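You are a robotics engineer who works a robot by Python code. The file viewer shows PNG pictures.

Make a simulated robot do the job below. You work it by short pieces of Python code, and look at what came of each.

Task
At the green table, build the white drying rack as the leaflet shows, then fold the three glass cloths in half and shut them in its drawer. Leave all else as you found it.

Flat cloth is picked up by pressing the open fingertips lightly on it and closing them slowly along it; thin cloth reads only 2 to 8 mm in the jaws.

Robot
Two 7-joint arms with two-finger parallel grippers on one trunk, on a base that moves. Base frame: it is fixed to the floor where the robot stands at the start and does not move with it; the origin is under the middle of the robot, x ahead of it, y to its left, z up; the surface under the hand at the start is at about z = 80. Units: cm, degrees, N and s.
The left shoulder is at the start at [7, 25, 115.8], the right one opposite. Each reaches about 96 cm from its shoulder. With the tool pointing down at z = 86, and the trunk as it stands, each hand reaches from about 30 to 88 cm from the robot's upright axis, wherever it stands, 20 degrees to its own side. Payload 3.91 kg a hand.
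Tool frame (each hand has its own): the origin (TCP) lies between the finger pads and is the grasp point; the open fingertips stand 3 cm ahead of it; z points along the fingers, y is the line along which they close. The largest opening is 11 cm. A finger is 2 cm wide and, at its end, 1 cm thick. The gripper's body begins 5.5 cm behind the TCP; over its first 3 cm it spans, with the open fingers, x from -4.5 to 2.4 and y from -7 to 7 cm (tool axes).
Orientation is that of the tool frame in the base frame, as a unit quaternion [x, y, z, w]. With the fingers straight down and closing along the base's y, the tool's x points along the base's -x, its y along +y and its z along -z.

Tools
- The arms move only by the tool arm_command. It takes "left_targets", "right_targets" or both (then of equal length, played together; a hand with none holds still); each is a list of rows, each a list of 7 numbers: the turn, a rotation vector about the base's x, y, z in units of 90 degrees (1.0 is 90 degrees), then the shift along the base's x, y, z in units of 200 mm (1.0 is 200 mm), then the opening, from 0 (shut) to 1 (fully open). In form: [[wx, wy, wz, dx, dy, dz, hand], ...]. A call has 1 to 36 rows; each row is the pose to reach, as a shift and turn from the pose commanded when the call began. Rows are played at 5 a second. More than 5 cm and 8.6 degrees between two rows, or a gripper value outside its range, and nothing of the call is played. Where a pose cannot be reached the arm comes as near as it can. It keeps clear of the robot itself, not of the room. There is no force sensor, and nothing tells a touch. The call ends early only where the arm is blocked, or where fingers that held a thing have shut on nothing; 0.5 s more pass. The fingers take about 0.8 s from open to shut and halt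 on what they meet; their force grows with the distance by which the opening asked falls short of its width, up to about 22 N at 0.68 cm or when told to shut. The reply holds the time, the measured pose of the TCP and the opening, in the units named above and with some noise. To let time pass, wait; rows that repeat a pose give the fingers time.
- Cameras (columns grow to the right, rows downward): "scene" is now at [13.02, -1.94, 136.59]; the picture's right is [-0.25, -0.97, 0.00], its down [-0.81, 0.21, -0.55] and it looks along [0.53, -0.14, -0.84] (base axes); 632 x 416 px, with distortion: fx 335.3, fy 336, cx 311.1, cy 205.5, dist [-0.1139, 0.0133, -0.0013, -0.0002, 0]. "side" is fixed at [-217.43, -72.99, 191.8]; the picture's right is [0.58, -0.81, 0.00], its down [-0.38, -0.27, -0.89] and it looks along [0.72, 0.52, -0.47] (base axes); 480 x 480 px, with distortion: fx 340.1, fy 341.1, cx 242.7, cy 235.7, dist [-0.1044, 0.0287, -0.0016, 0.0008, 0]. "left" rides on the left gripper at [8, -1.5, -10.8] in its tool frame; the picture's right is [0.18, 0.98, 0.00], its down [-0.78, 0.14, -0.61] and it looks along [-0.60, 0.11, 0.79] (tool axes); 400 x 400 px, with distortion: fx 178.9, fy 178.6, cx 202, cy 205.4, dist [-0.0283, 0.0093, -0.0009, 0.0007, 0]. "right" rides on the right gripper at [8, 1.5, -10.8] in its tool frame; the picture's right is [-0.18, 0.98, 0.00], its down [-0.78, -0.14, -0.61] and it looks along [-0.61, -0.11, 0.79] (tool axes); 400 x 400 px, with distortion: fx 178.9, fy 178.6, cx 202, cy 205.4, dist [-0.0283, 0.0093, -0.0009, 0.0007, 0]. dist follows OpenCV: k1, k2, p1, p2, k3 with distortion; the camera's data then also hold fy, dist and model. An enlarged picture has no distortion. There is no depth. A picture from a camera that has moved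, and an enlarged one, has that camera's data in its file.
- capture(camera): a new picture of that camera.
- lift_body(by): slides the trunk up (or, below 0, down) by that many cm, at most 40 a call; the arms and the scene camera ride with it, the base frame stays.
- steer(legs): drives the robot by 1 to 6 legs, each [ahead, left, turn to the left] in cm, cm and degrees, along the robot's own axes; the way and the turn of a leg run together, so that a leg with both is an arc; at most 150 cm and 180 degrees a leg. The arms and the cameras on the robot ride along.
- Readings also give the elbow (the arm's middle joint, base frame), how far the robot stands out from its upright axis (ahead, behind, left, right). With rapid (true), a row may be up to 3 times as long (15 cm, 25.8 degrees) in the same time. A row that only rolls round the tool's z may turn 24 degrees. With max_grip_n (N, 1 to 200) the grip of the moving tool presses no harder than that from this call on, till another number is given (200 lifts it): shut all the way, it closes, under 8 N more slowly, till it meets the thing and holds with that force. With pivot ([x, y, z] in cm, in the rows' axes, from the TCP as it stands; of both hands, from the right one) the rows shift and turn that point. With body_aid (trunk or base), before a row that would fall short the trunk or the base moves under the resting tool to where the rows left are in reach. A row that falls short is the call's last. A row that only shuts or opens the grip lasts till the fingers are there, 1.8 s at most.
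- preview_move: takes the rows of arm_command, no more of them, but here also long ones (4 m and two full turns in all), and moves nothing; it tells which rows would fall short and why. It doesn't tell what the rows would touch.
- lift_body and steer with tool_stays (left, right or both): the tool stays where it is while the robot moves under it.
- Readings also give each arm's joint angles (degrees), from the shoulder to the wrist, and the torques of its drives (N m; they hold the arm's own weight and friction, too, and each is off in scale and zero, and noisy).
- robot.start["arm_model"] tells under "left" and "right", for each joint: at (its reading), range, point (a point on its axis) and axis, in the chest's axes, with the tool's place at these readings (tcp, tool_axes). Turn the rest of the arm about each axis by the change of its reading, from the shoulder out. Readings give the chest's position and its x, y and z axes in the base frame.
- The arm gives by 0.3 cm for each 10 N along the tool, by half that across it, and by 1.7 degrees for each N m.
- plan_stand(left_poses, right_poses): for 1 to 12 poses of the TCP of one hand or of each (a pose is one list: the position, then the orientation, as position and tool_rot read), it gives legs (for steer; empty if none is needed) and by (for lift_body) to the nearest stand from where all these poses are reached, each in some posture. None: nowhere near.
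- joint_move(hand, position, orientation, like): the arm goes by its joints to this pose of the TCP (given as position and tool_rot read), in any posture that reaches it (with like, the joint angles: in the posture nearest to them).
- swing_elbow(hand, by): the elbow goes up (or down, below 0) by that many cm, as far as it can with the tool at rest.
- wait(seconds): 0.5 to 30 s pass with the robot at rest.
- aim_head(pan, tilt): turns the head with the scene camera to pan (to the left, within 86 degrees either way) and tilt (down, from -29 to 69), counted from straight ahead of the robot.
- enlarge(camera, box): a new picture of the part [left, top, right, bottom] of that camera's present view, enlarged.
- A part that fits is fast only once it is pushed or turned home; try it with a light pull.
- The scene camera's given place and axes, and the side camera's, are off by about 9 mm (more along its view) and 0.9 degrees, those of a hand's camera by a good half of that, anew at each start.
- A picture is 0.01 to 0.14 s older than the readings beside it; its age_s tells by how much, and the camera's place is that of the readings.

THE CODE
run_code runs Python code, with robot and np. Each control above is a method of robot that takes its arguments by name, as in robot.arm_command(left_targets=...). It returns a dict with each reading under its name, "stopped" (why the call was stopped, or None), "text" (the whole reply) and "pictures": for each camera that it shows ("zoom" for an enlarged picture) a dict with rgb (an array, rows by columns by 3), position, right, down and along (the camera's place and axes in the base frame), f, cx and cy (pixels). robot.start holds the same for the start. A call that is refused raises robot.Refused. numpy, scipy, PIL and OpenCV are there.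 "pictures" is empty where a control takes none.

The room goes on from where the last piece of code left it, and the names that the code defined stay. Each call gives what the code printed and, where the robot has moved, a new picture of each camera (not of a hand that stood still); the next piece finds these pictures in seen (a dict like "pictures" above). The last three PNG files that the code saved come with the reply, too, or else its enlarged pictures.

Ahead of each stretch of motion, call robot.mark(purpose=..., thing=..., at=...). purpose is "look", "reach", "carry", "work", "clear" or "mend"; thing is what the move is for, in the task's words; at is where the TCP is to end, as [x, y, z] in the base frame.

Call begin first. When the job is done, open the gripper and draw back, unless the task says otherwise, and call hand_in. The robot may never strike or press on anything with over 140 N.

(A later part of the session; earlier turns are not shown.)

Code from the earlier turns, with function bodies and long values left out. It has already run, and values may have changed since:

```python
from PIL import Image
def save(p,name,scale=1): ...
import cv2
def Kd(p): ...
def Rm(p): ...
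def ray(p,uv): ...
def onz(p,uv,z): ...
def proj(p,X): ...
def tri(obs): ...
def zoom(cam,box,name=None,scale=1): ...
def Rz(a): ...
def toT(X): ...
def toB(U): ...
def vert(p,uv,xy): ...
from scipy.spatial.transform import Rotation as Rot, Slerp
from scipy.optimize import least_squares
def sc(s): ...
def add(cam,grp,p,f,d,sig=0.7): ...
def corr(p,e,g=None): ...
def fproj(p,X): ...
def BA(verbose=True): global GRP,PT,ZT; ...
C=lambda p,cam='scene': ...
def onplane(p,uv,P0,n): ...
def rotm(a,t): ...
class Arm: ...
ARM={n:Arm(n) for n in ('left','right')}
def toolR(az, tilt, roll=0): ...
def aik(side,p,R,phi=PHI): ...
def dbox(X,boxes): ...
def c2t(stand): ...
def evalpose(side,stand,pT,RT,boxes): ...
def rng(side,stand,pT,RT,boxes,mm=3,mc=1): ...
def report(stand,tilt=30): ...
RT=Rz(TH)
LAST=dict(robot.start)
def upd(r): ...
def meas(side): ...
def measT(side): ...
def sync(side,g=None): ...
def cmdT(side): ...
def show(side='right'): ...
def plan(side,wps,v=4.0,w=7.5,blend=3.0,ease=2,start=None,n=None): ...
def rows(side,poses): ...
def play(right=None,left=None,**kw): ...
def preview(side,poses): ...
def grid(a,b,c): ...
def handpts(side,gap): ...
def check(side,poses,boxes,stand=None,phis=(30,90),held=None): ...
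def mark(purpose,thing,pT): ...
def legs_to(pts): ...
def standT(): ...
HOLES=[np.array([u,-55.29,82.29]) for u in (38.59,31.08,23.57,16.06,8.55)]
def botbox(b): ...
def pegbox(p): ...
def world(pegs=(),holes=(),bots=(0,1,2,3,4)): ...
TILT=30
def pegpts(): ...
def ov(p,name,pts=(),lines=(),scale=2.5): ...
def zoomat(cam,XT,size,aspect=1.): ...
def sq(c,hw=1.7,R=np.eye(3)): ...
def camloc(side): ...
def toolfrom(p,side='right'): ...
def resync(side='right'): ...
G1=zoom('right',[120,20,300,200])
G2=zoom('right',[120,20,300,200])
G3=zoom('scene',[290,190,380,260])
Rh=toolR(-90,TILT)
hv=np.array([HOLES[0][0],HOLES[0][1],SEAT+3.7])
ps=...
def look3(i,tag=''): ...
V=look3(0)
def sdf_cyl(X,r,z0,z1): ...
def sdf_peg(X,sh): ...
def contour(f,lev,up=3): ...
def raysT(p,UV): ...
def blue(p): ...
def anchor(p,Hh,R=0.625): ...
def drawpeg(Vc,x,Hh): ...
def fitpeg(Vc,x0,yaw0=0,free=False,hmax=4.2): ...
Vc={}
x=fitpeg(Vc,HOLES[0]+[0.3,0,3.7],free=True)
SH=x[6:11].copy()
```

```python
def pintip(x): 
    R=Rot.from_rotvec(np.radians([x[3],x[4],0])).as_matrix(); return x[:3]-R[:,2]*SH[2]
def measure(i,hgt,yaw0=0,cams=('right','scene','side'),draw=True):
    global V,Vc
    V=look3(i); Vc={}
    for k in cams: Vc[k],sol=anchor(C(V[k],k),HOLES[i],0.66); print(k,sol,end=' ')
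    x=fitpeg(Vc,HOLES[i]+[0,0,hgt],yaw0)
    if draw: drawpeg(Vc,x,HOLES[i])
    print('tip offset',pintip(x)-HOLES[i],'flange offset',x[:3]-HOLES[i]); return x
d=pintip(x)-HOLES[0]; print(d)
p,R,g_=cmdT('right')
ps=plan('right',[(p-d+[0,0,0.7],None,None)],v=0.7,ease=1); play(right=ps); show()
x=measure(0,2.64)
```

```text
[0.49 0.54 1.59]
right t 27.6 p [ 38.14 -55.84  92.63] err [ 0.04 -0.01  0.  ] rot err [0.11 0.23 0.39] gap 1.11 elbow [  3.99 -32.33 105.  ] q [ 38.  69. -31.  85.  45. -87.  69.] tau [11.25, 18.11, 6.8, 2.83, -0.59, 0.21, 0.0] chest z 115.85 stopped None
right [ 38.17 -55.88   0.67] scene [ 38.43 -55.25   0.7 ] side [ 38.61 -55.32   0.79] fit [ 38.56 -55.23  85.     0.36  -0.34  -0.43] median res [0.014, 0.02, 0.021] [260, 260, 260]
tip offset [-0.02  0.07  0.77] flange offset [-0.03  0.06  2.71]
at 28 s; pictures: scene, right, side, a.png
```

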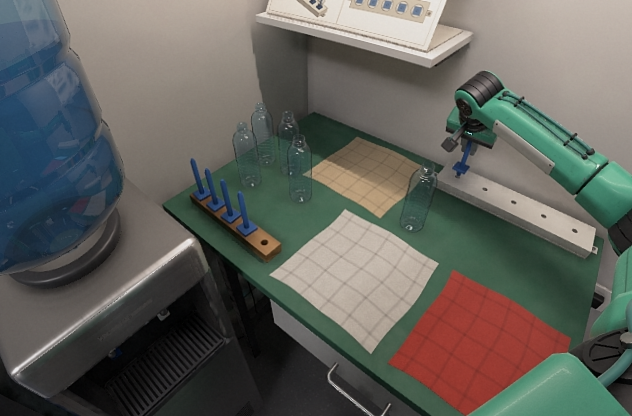

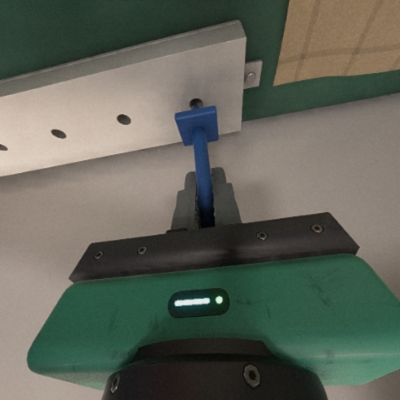

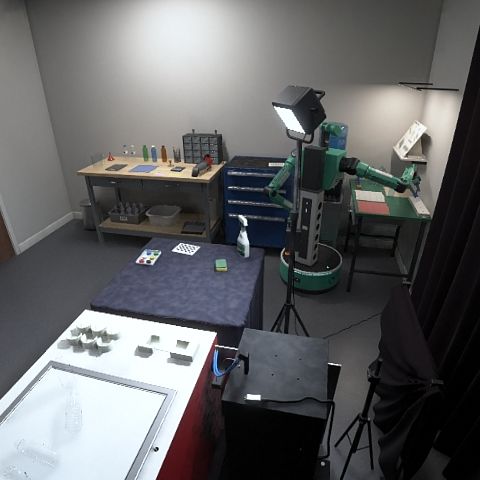

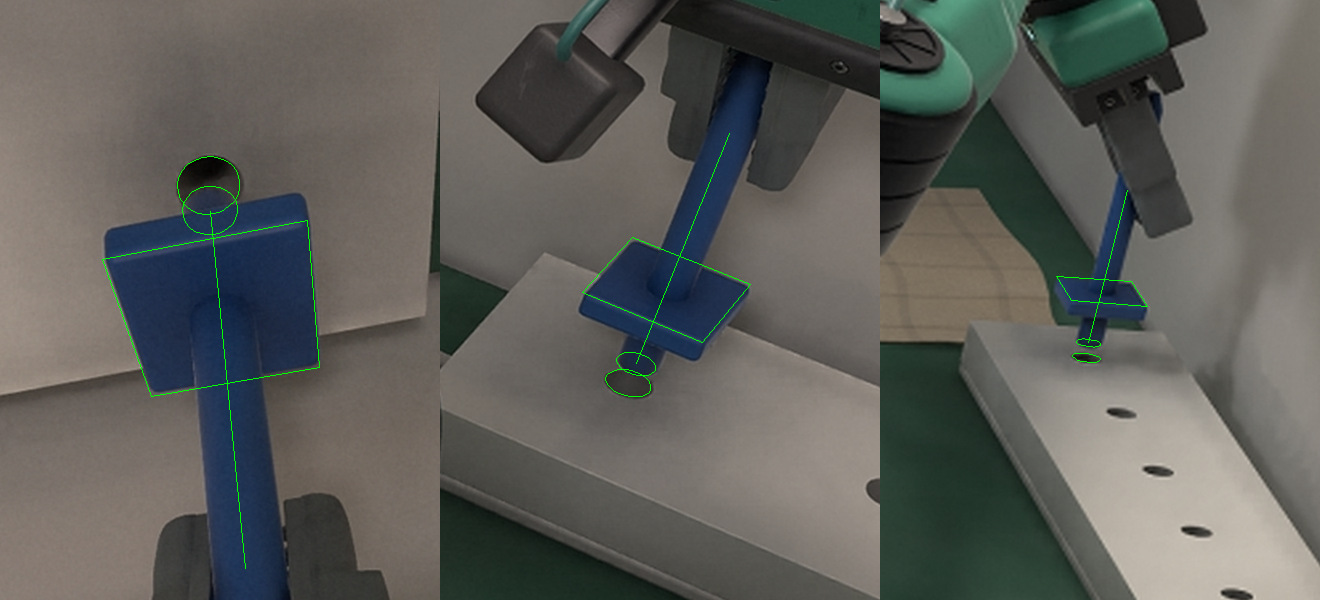

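```python
def force(tau0,side='right'):
    q=np.array(LAST[side+'_joint angles']); xx,R,P,A=ARM[side].fk(q); J=np.cross(A,(xx-P)/100); dt=np.array(LAST[side+'_joint torques'])-tau0
    w=1/np.array([.8,.8,.6,.6,.15,.15,.1]); F=np.linalg.lstsq(J*w[:,None],dt*w,rcond=None)[0]; return Rz(np.radians(standT()[2]))@F
tau0=np.array(LAST['right_joint torques'])
d=x[:3]-HOLES[0]; p,R,g_=cmdT('right'); seat=p-[d[0],d[1]+0.01,d[2]]
mark('work','first peg, pressed into the rack',seat)
ps=plan('right',[([seat[0],seat[1],p[2]-0.4],None,None),(seat-[0,0,0.5],None,None)],v=0.55,ease=1); play(right=ps); show(); print('F',force(tau0),'seat',seat)
def seated(i):
    global V,Vc
    V=look3(i); Vc={k:C(V[k],k) for k in V}
    for k in Vc: Vc[k]['position']=Vc[k]['position']+ANCH.get(k,0)
    x=fitpeg({k:Vc[k] for k in('scene','side')},HOLES[i]+[0,0,.2],hmax=4); print('offset',x[:3]-HOLES[i]); return x
ANCH={k:Vc[k]['position']-C(V[k],k)['position'] for k in('scene','side')}
SHfull=SH.copy(); SH[2]=0.01
xs=seated(0); SH=SHfull.copy()
save(V['scene'],'a.png',1.6); save(V['side'],'b.png',1.6); save(V['right'],'c.png',1.6)
```

```text
right t 29.2 p [ 38.18 -55.86  89.96] err [0.06 0.04 0.54] rot err [-0.36  0.08  0.46] gap 1.11 elbow [  4.02 -31.99 104.1 ] q [ 36.  68. -31.  84.  43. -84.  70.] tau [8.44, 14.26, 4.17, 1.15, 0.14, -0.08, -0.04] chest z 115.86 stopped None
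F [ 0.23  0.16 -7.45] seat [ 38.13 -55.9   89.92]
fit [ 38.61 -55.28  82.36   0.37  -0.13  -0.44] median res [0.013, 0.018] [260, 260]
offset [0.02 0.01 0.07]
at 29 s; pictures: scene, right, side, a.png, b.png, c.png
```

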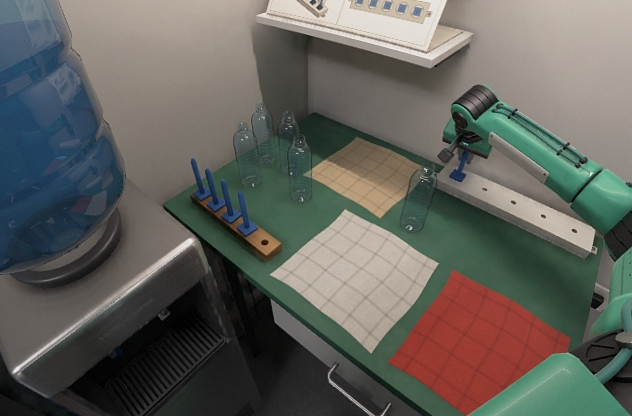

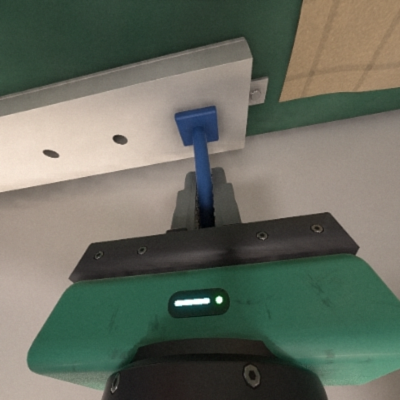

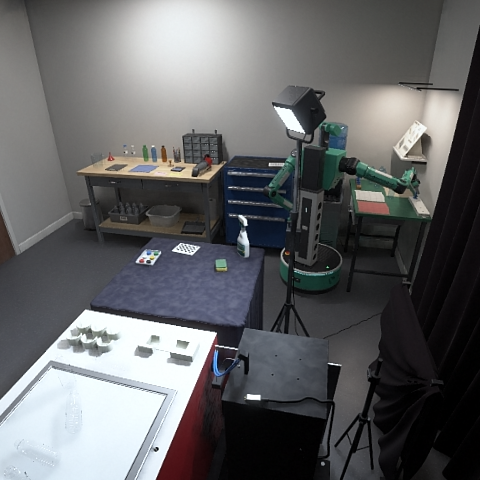

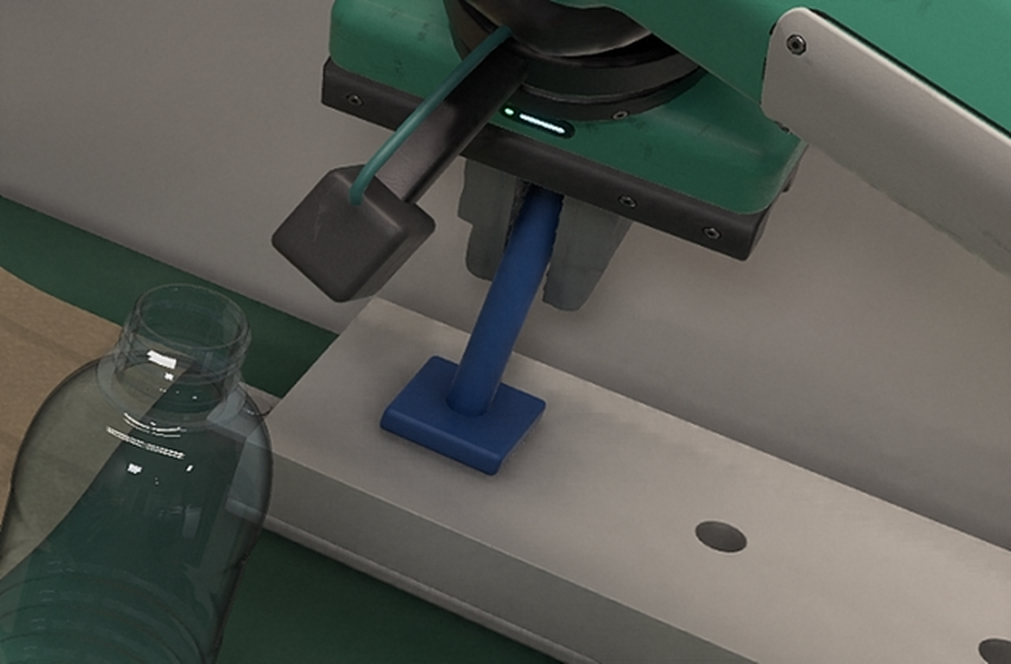

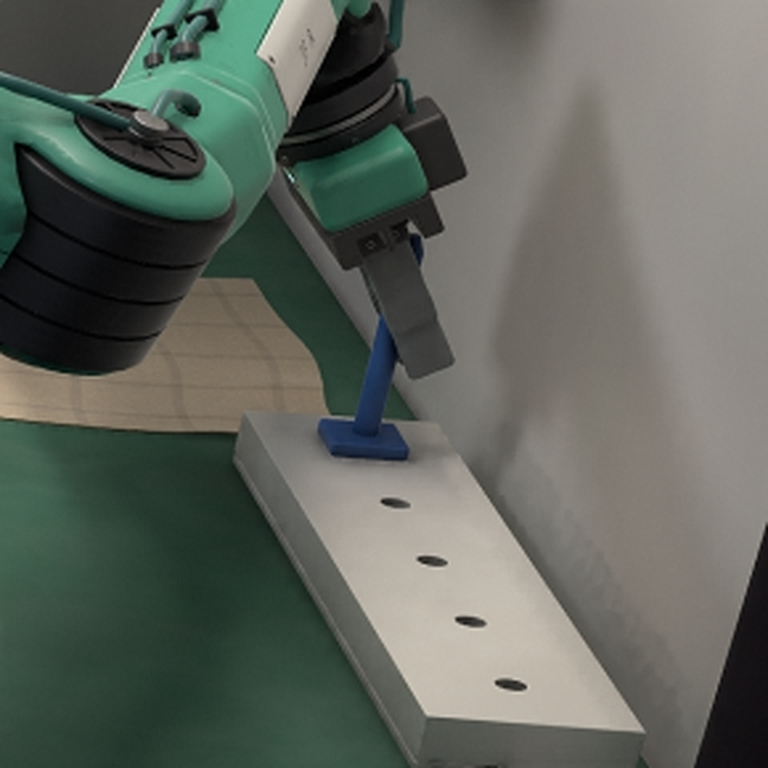

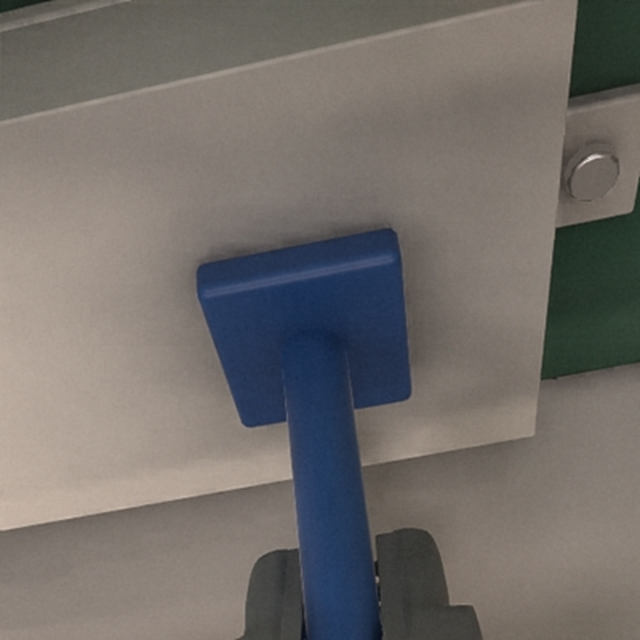

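```python
ps=plan('right',[(seat-[0,0,1.6],None,None)],v=0.6,ease=1); play(right=ps); show(); print('F',force(tau0))
SH[2]=0.01; xs=seated(0); SH=SHfull.copy(); save(V['right'],'a.png',1.6)
zc=measT('right')[0][2]
ps=plan('right',[([seat[0],seat[1],zc+0.4],None,None)],v=0.8,ease=1); play(right=ps); show(); print('F',force(tau0))
SH[2]=0.01; xs=seated(0); SH=SHfull.copy(); save(V['right'],'b.png',1.6)
```

```text
right t 30.2 p [ 38.21 -55.8   89.6 ] err [0.09 0.1  1.28] rot err [-0.44 -0.    0.38] gap 1.16 elbow [  4.05 -31.91 103.9 ] q [ 36.  68. -31.  84.  43. -84.  70.] tau [2.23, 9.99, 0.25, 0.38, 1.37, -0.54, 0.05] chest z 115.85 stopped None
F [  0.07   2.12 -17.84]
fit [ 38.6  -55.26  82.35   0.18  -0.15  -0.55] median res [0.013, 0.017] [260, 260]
offset [0.01 0.03 0.06]
right t 31.3 p [ 38.2  -55.87  89.98] err [ 0.08  0.03 -0.02] rot err [0.11 0.23 0.39] gap 1.11 elbow [  4.02 -31.99 104.09] q [ 36.  68. -31.  84.  44. -85.  70.] tau [11.35, 18.6, 6.72, 3.2, -0.68, 0.04, 0.02] chest z 115.83 stopped None
F [-0.9   0.62  0.83]
fit [ 38.59 -55.32  82.71   0.46  -0.3   -0.45] median res [0.017, 0.014] [260, 260]
offset [-0.   -0.03  0.42]
at 31 s; pictures: scene, side, a.png, b.png
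```

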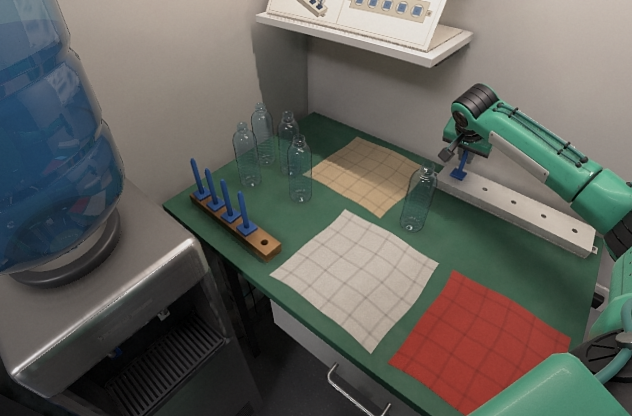

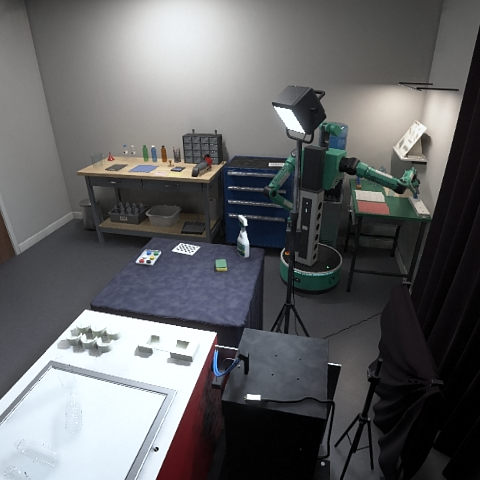

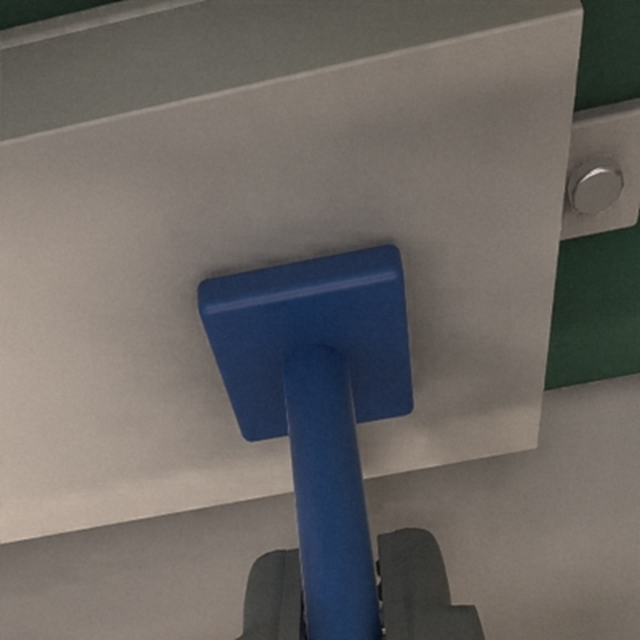

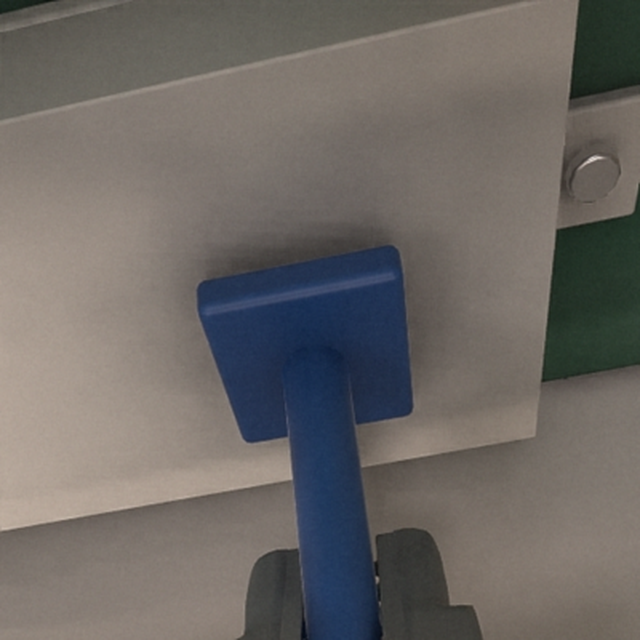

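```python
Hh=np.array([61.71,-7.65,81.97]); W={}
for k,p in (('right',G2),('scene',G3)):
    pc=C(p,k); q=dict(pc); rgb=p['rgb'].copy(); q['rgb']=rgb
    W[k],sol=anchor(q,Hh,0.82); print(k,sol)
xx=fitpeg({'right':W['right'],'scene':W['scene']},Hh+[0,0,4.2],hmax=2.0); print(xx[:3]-Hh)
print(toolfrom(G2)[0]-toolfrom(G1)[0])
La=zoom('scene',[270,0,450,60],'a.png',2)
Lb=zoom('right',[160,85,230,155],'b.png',2)
Lc=zoom('right',[30,100,150,190],'c.png',2)
```

```text
right [62.02 -7.99  0.8 ]
scene [61.63 -7.73  0.82]
fit [61.7  -7.67 86.26 -0.13 -1.29 -1.4 ] median res [0.01, 0.015] [260, 260]
[-0.01 -0.02  4.29]
[ 0.02 -0.07  4.17]
at 31 s; pictures: a.png, b.png, c.png
```

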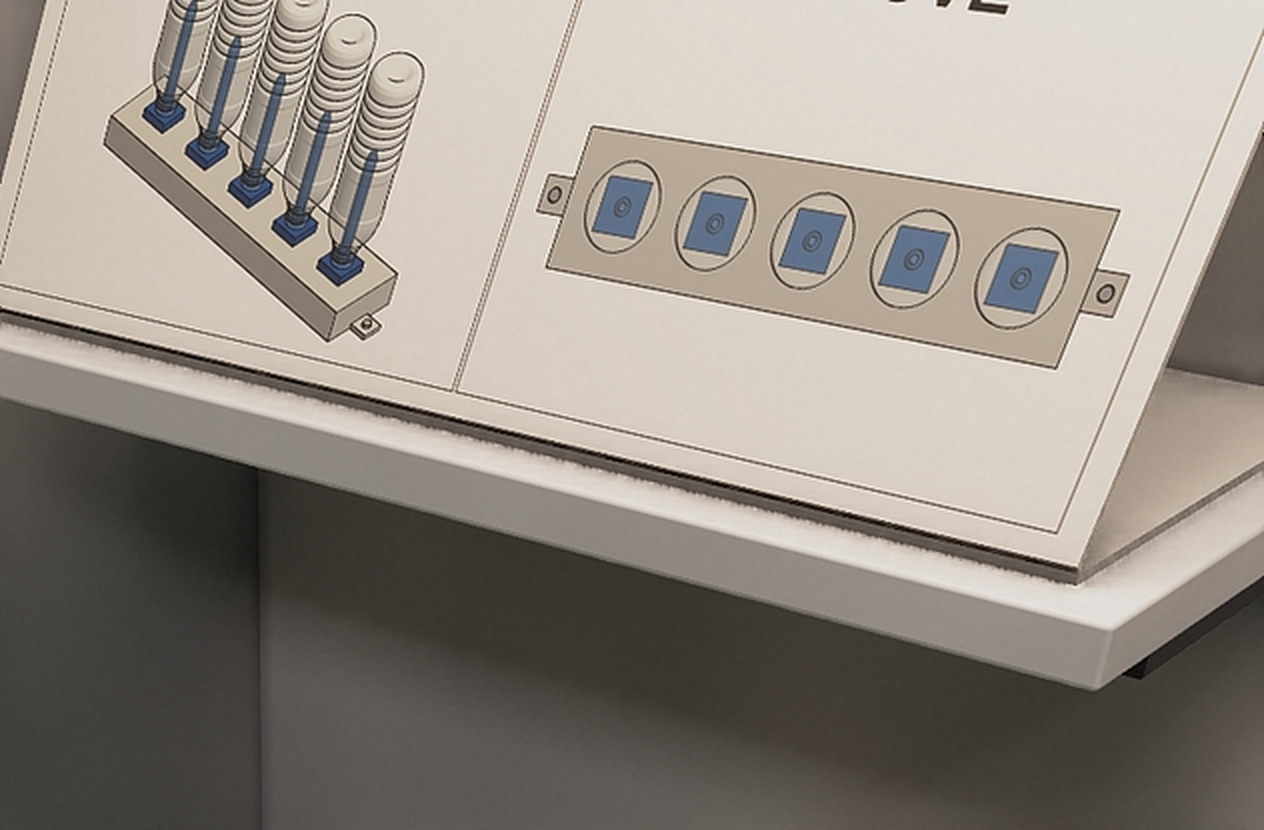

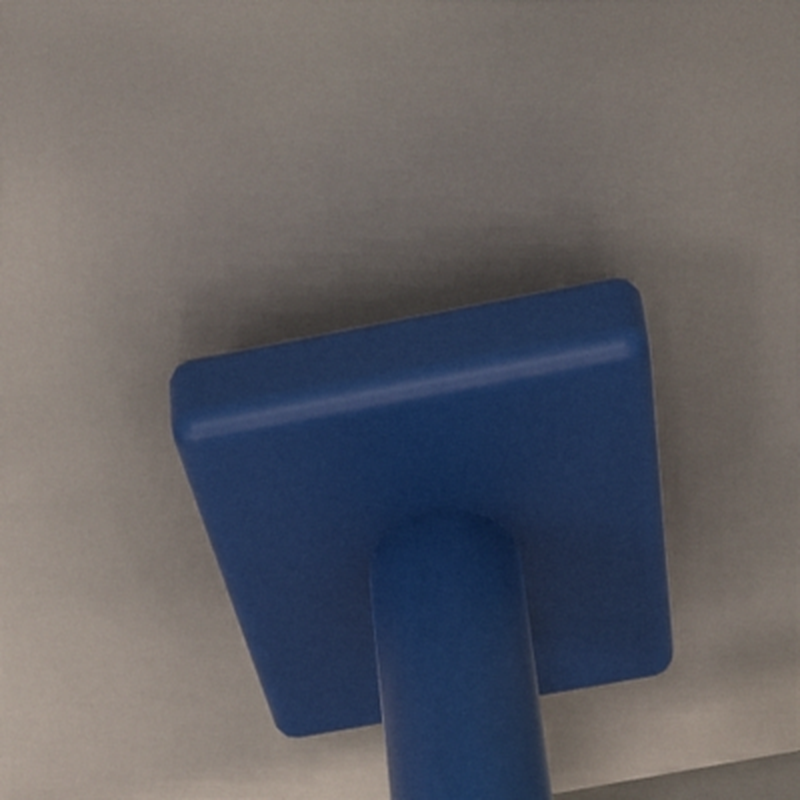

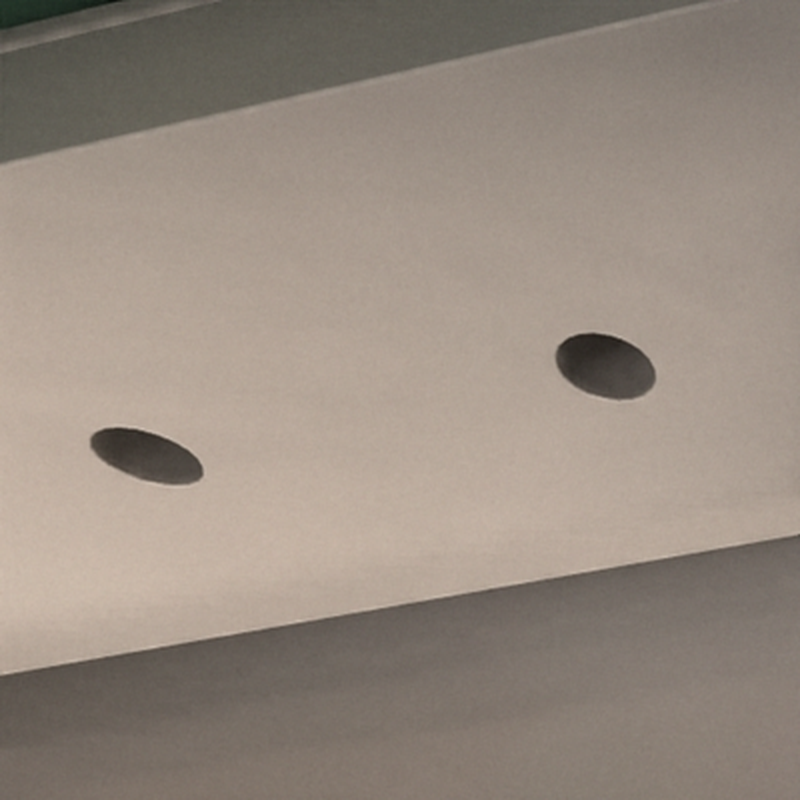

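```python
z0=89.98-0.42+0.06
def step(z,v=0.7):
    ps=plan('right',[([seat[0],seat[1],z],None,None)],v=v,ease=0.5); play(right=ps); p=measT('right')[0]; print('cmd %.2f meas %.2f err %.2f'%(z-z0,p[2]-z0,p[2]-z),'F',force(tau0),LAST['right_finger_gap'])
mark('work','first peg, lifted clear and pressed home again',seat)
step(z0+2.5,1.2)
for dz in (0.7,0.3,0.0,-0.3,-1.0): step(z0+dz)
SH[2]=0.01; xs=seated(0); SH=SHfull.copy()
for dz in (0.1,0.22): step(z0+dz)
SH[2]=0.01; xs=seated(0); SH=SHfull.copy()
```

```text
cmd 2.50 meas 2.53 err 0.03 F [-0.64  0.18 -0.35] 1.11
cmd 0.70 meas 0.73 err 0.03 F [0.04 0.33 0.56] 1.11
cmd 0.30 meas 0.30 err 0.00 F [ 0.11 -1.26 -1.1 ] 1.11
cmd 0.00 meas 0.01 err 0.01 F [-0.74  0.16 -0.68] 1.11
cmd -0.30 meas 0.00 err 0.30 F [ 0.17 -1.52 -4.33] 1.11
cmd -1.00 meas -0.01 err 0.99 F [ -0.35   0.39 -13.19] 1.11
fit [ 38.58 -55.31  82.36   0.19  -0.21  -0.28] median res [0.017, 0.018] [260, 260]
offset [-0.01 -0.02  0.07]
cmd 0.10 meas 0.01 err -0.09 F [-0.36 -0.82 -0.83] 1.11
cmd 0.22 meas 0.18 err -0.04 F [-0.43 -0.88 -0.21] 1.11
fit [ 38.53 -55.32  82.54   0.72  -0.36  -0.15] median res [0.017, 0.014] [260, 260]
offset [-0.06 -0.03  0.25]
at 37 s; pictures: scene, side, 105_zoom.png, 107_zoom.png, 109_zoom.png
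```

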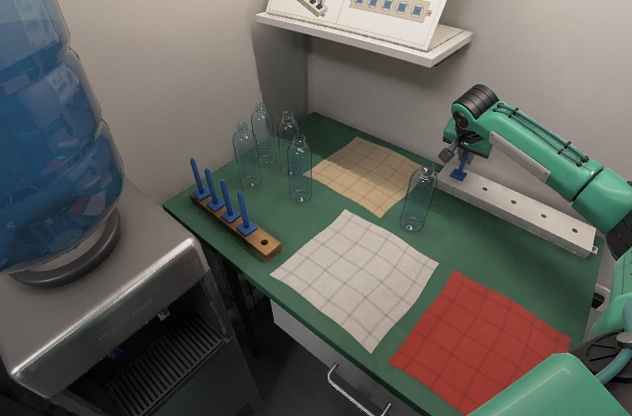

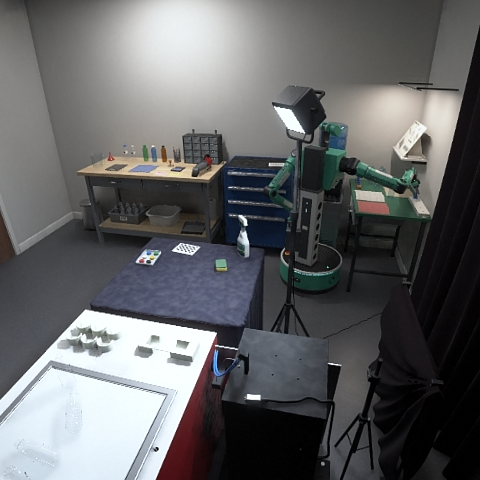

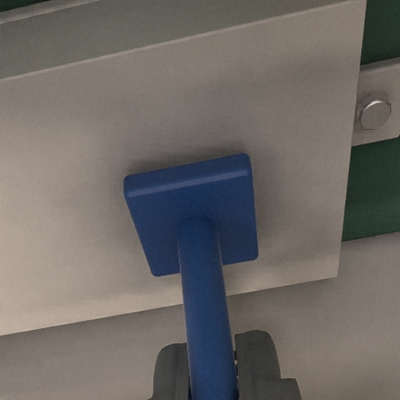

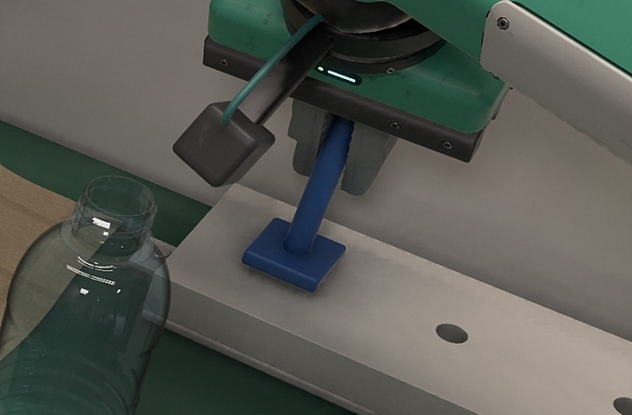

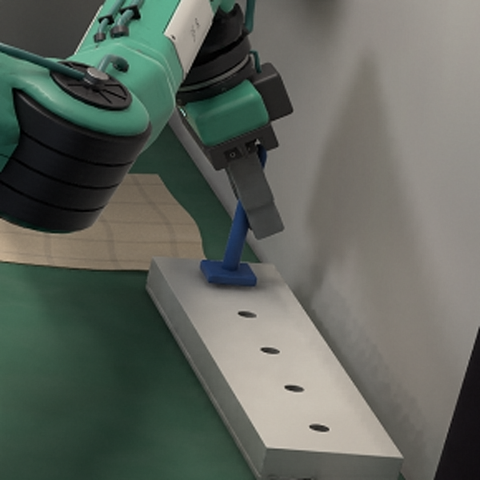

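```python
robot.mark(purpose='look',thing='leaflet',at=list(LAST['right_position']))
r=upd(robot.aim_head(pan=-27,tilt=29))
La=zoomat('scene',[70,-50,135],95,1.52); save(La,'a.png',2)
Lb=zoomat('scene',[69,-50,134],69,1.0); save(Lb,'b.png',2.4)
```

```text
at 38 s; pictures: scene, side, a.png, b.png
```

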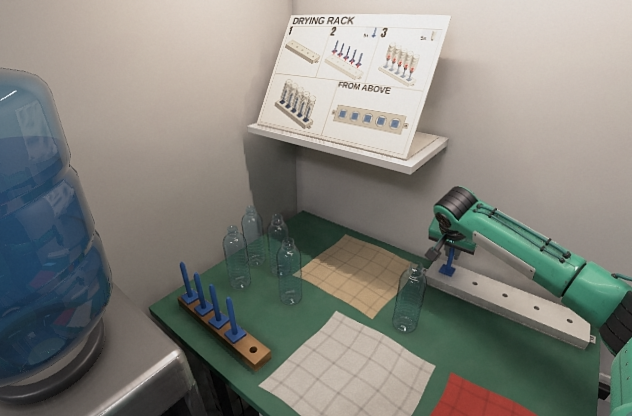

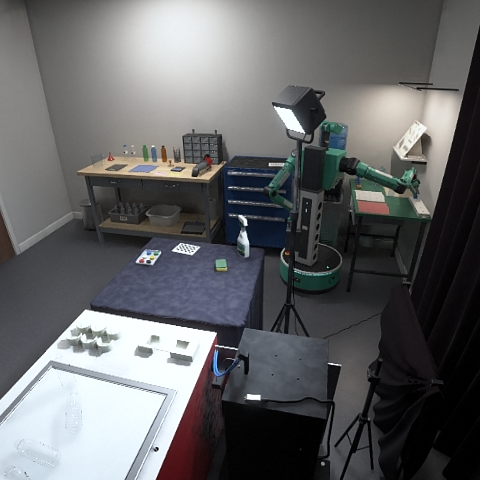

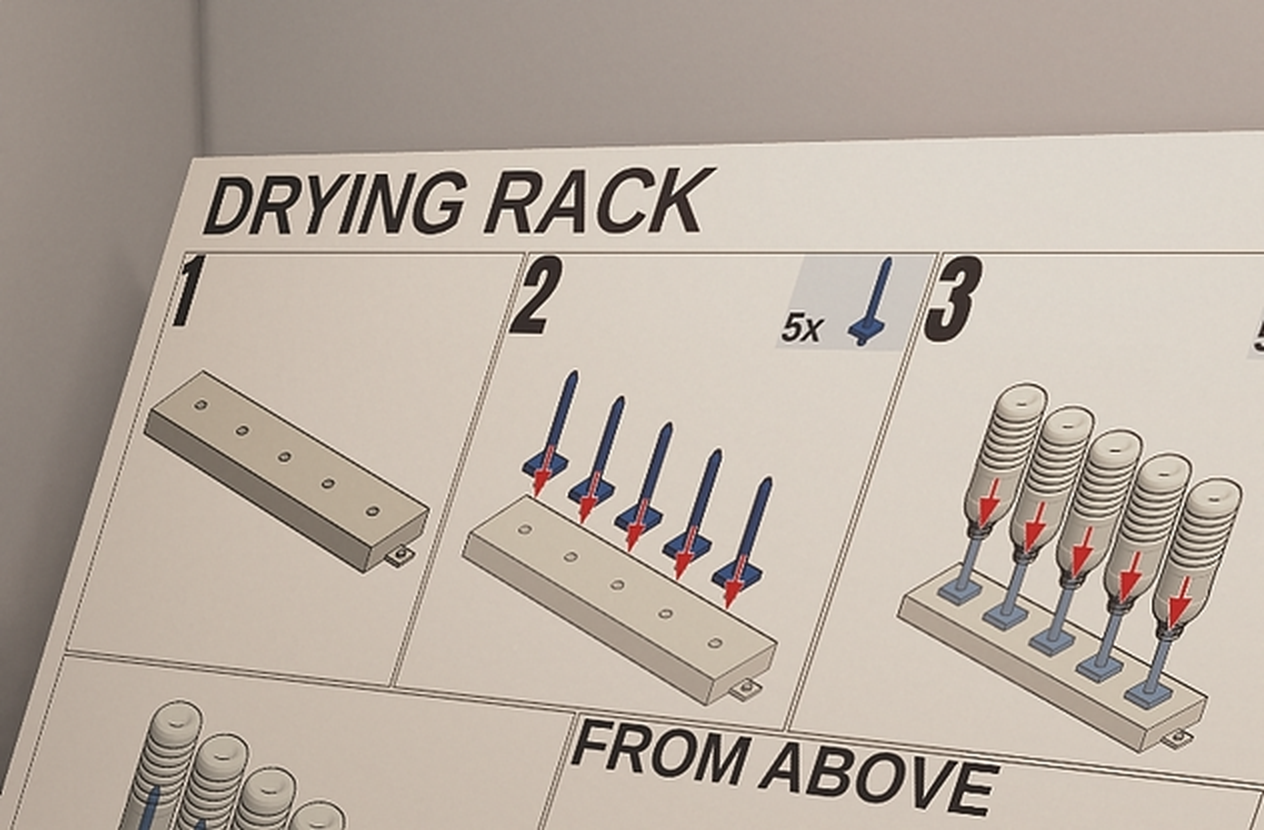

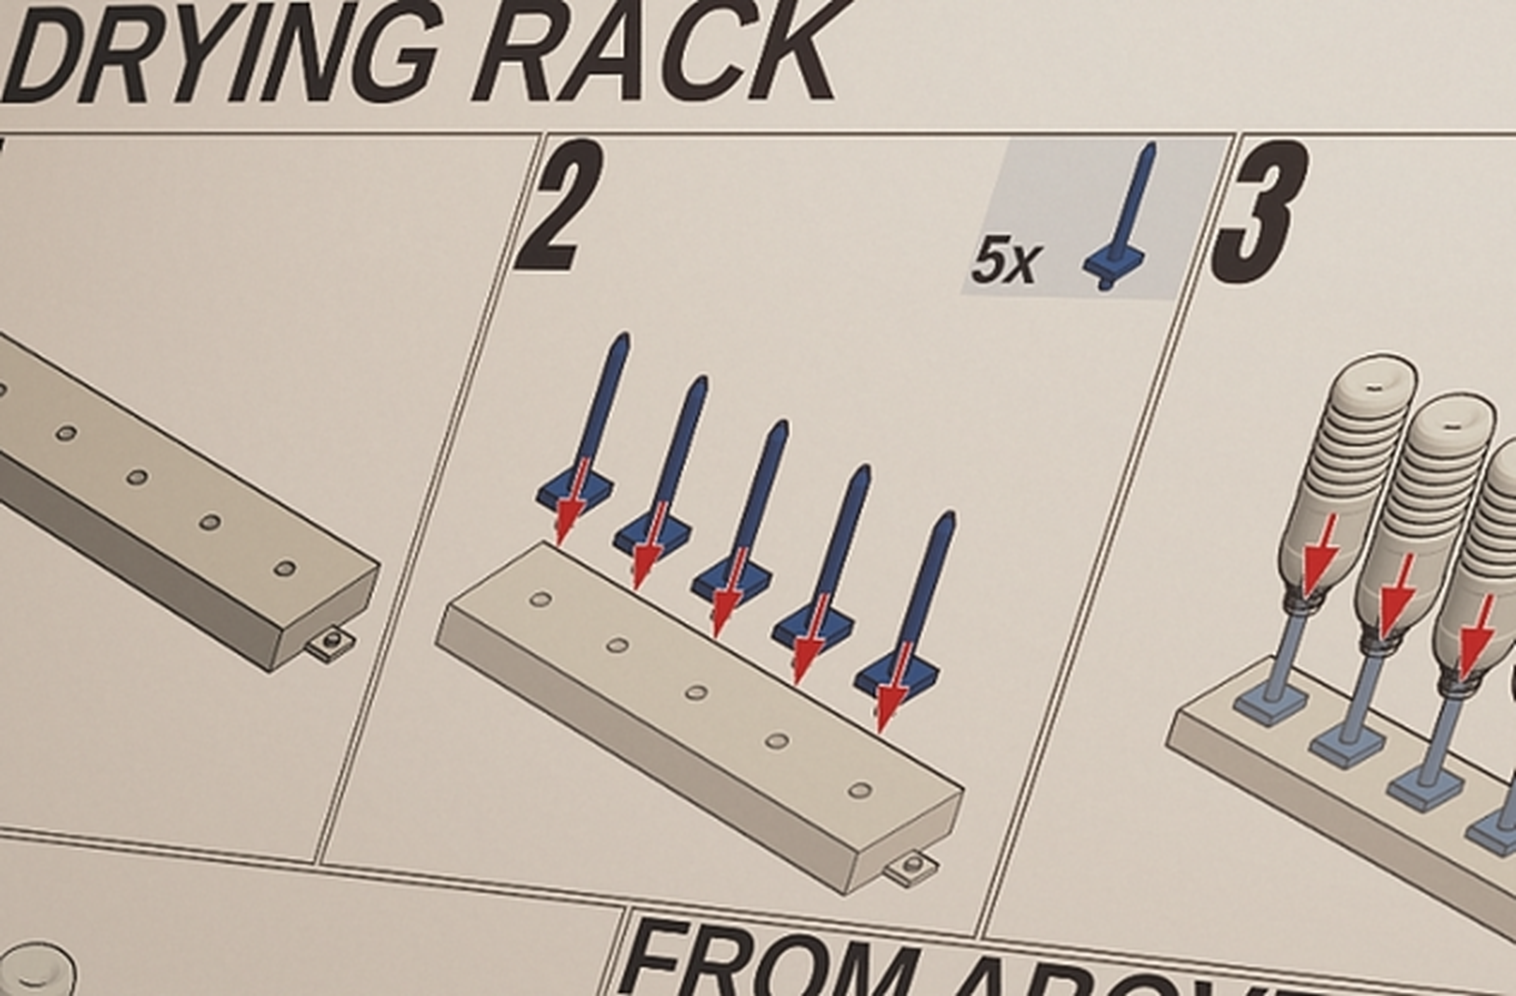

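```python
R10=toolR(-90,10); gp=np.array([seat[0]+0.02,seat[1]-0.4,88.35])
ps=plan('right',[([seat[0],seat[1],z0],None,None)],v=.7,ease=.5)
ps+=plan('right',[([seat[0],seat[1],z0],None,0.22)],start=ps[-1],ease=0)
ps+=plan('right',[(gp,R10,0.22)],start=ps[-1],v=1,w=6,ease=1.5)
ps+=[(gp,R10,0.0)]
check('right',ps,world(pegs=range(1,5)),phis=(60,90)); print(preview('right',ps))
mark('mend','first peg, gripped for a firmer press',gp); play(right=ps); show()
V=look3(0); save(V['scene'],'a.png',1.6); save(V['side'],'b.png',1.6); save(zoom('right',[140,100,270,240]),'c.png',1.6)
```

```text
8 rows {'fing': (2.9, 'rack', 6), 'body': (2.2, 'wall', 6), 'cam': (3.3, 'b1', 0), 'wrist': (3.3, 'wall', 7), 'arm': (4.0, 59, 7), 'lim': (36, 7)}
every row is in reach
right t 40.9 p [ 38.22 -56.3   88.42] err [0.07 0.   0.07] rot err [0.32 0.07 0.49] gap 1.11 elbow [  7.75 -32.15 103.21] q [ 43.  63. -30.  69.  58. -92.  57.] tau [12.63, 16.96, 5.6, 3.68, -0.19, 0.05, 0.04] chest z 115.79 stopped None
at 41 s; pictures: scene, right, side, a.png, b.png, c.png
```

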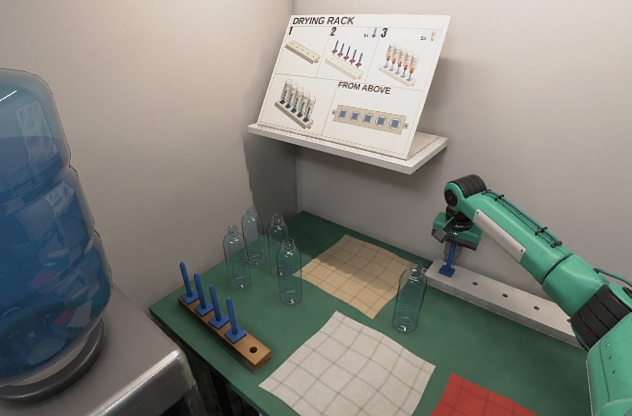

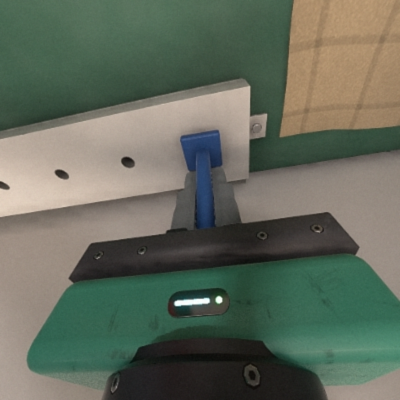

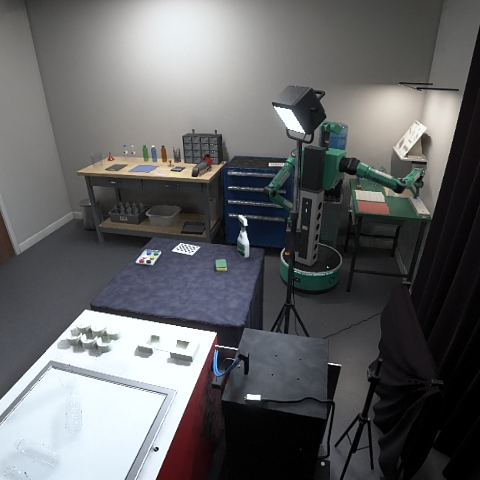

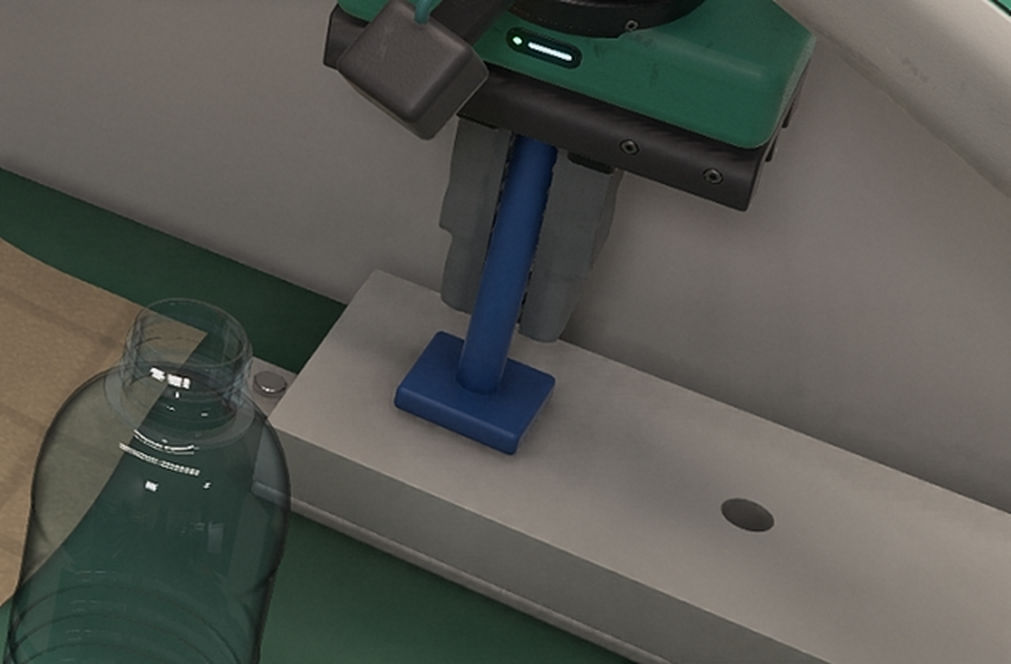

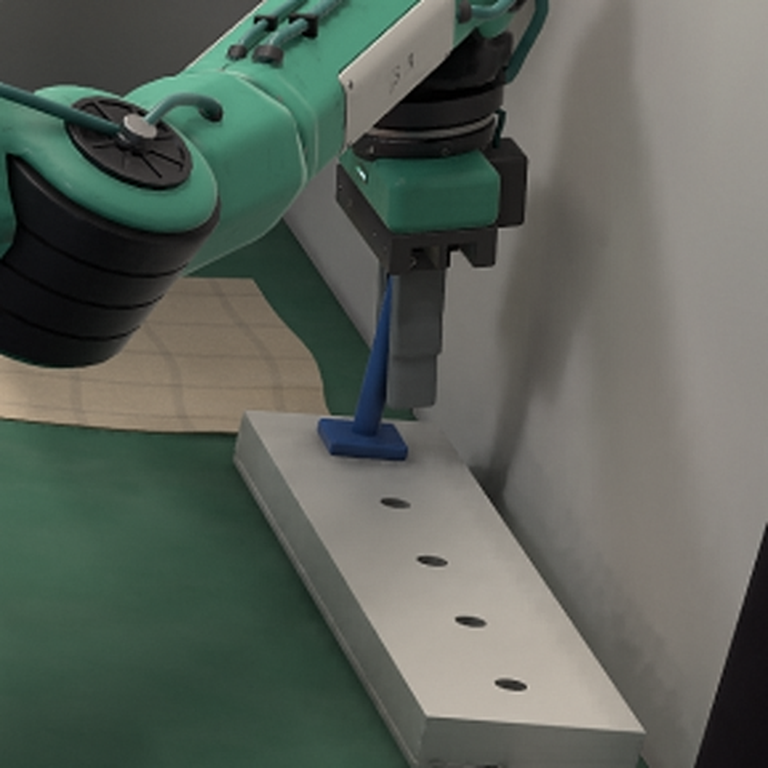

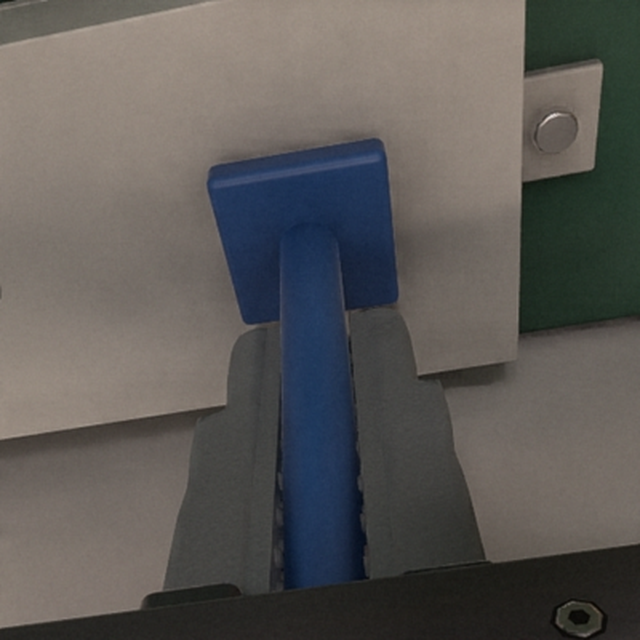

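```python
tau0=np.array(LAST['right_joint torques']); seat=gp.copy(); z0=88.35
mark('work','first peg, pressed home firmly',seat)
step(z0+0.35)
if measT('right')[0][2]>z0+0.3:
    step(z0+2.4,1.2); tau0=np.array(LAST['right_joint torques'])
    ANCH={}
    step(z0-0.5,0.9)
    for dz in (-1.3,-2.1):
        step(z0+dz)
        if force(tau0)[2]<-38 or LAST['stopped']: break
show()
V=look3(0); save(V['scene'],'a.png',1.6); save(V['side'],'b.png',1.6); save(zoom('right',[140,100,270,240]),'c.png',1.6)
```

```text
cmd 0.35 meas 0.31 err -0.04 F [-0.67  0.38  1.72] 1.11
cmd 2.40 meas 2.41 err 0.01 F [0.01 0.09 0.52] 1.11
cmd -0.50 meas 0.04 err 0.54 F [ 0.59  0.12 -9.24] 1.11
cmd -1.30 meas 0.03 err 1.33 F [  0.22   1.91 -20.49] 1.11
cmd -2.10 meas 0.00 err 2.10 F [  1.5    3.38 -31.92] 1.11
right t 45.1 p [ 38.14 -56.28  88.35] err [-0.    0.02  2.1 ] rot err [-0.06  0.21  0.22] gap 1.11 elbow [  8.1  -32.08 102.91] q [ 43.  63. -29.  68.  57. -92.  57.] tau [-2.96, 1.25, -2.96, -1.86, 1.19, -0.82, -0.05] chest z 115.84 stopped None
at 45 s; pictures: scene, side, a.png, b.png, c.png
```

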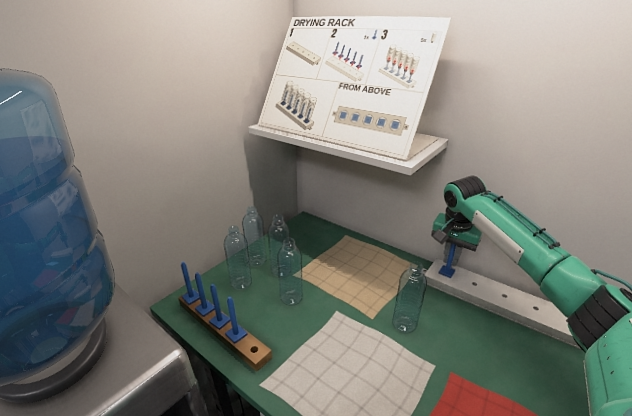

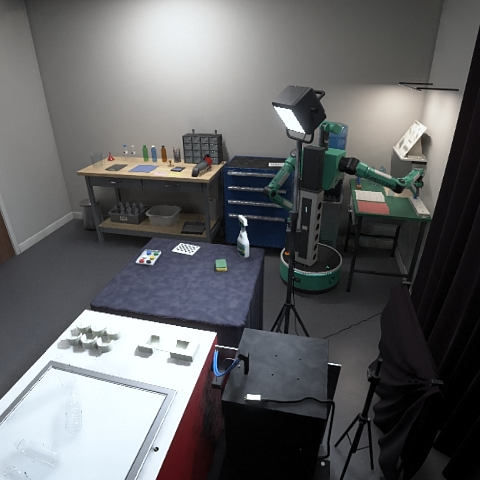

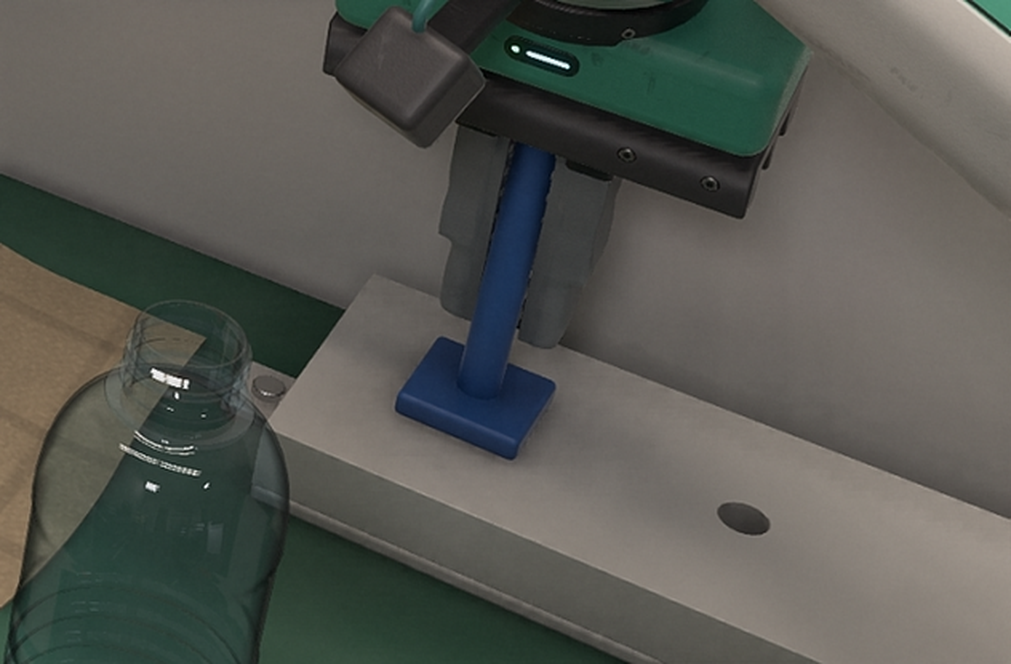

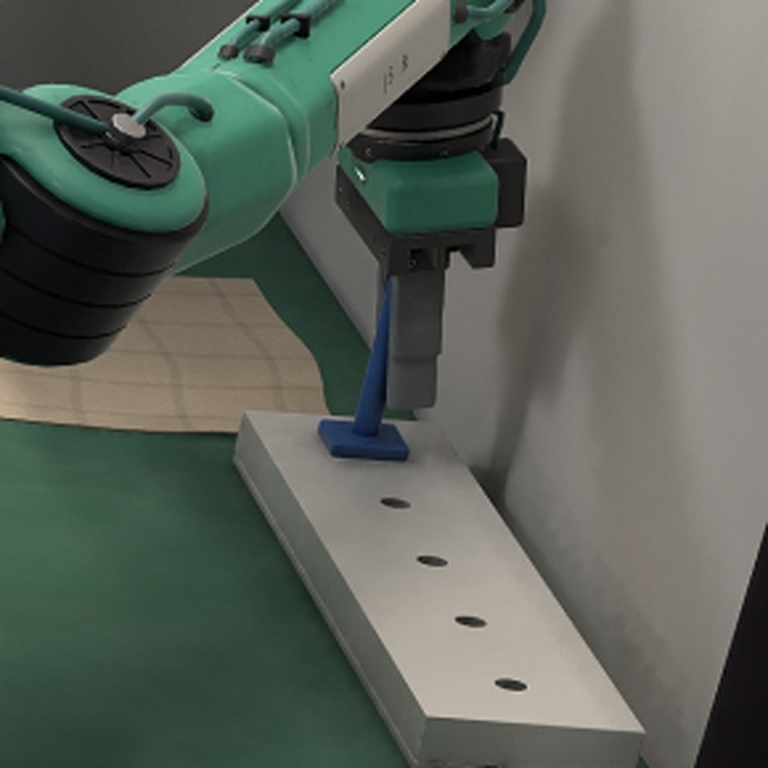

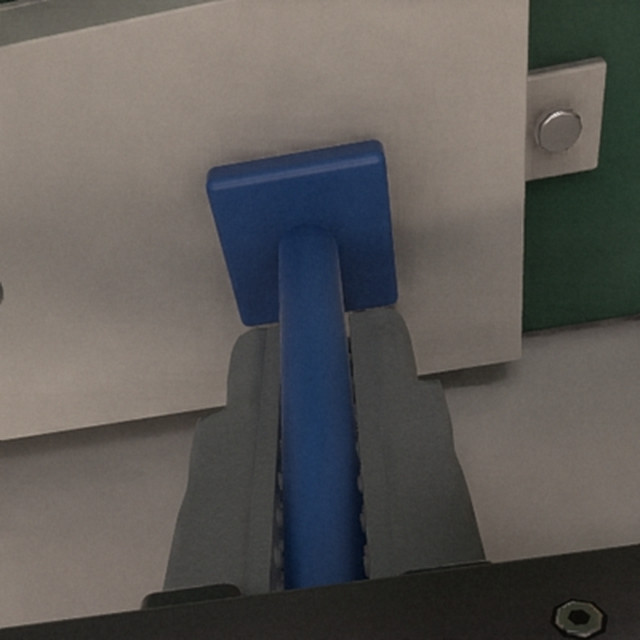

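```python
step(z0+0.15,1.2); step(z0+0.35); show()
```

```text
cmd 0.15 meas 0.12 err -0.03 F [-0.33  0.19 -0.2 ] 1.11
cmd 0.35 meas 0.35 err 0.00 F [-0.33  0.51  0.59] 1.11
right t 46.6 p [ 38.19 -56.31  88.7 ] err [ 0.05 -0.01  0.  ] rot err [0.17 0.1  0.39] gap 1.11 elbow [  7.77 -32.05 103.1 ] q [ 43.  63. -29.  69.  57. -93.  57.] tau [12.45, 17.67, 5.89, 4.41, -0.16, -0.01, -0.09] chest z 115.79 stopped None
at 47 s; pictures: scene, right, side
```

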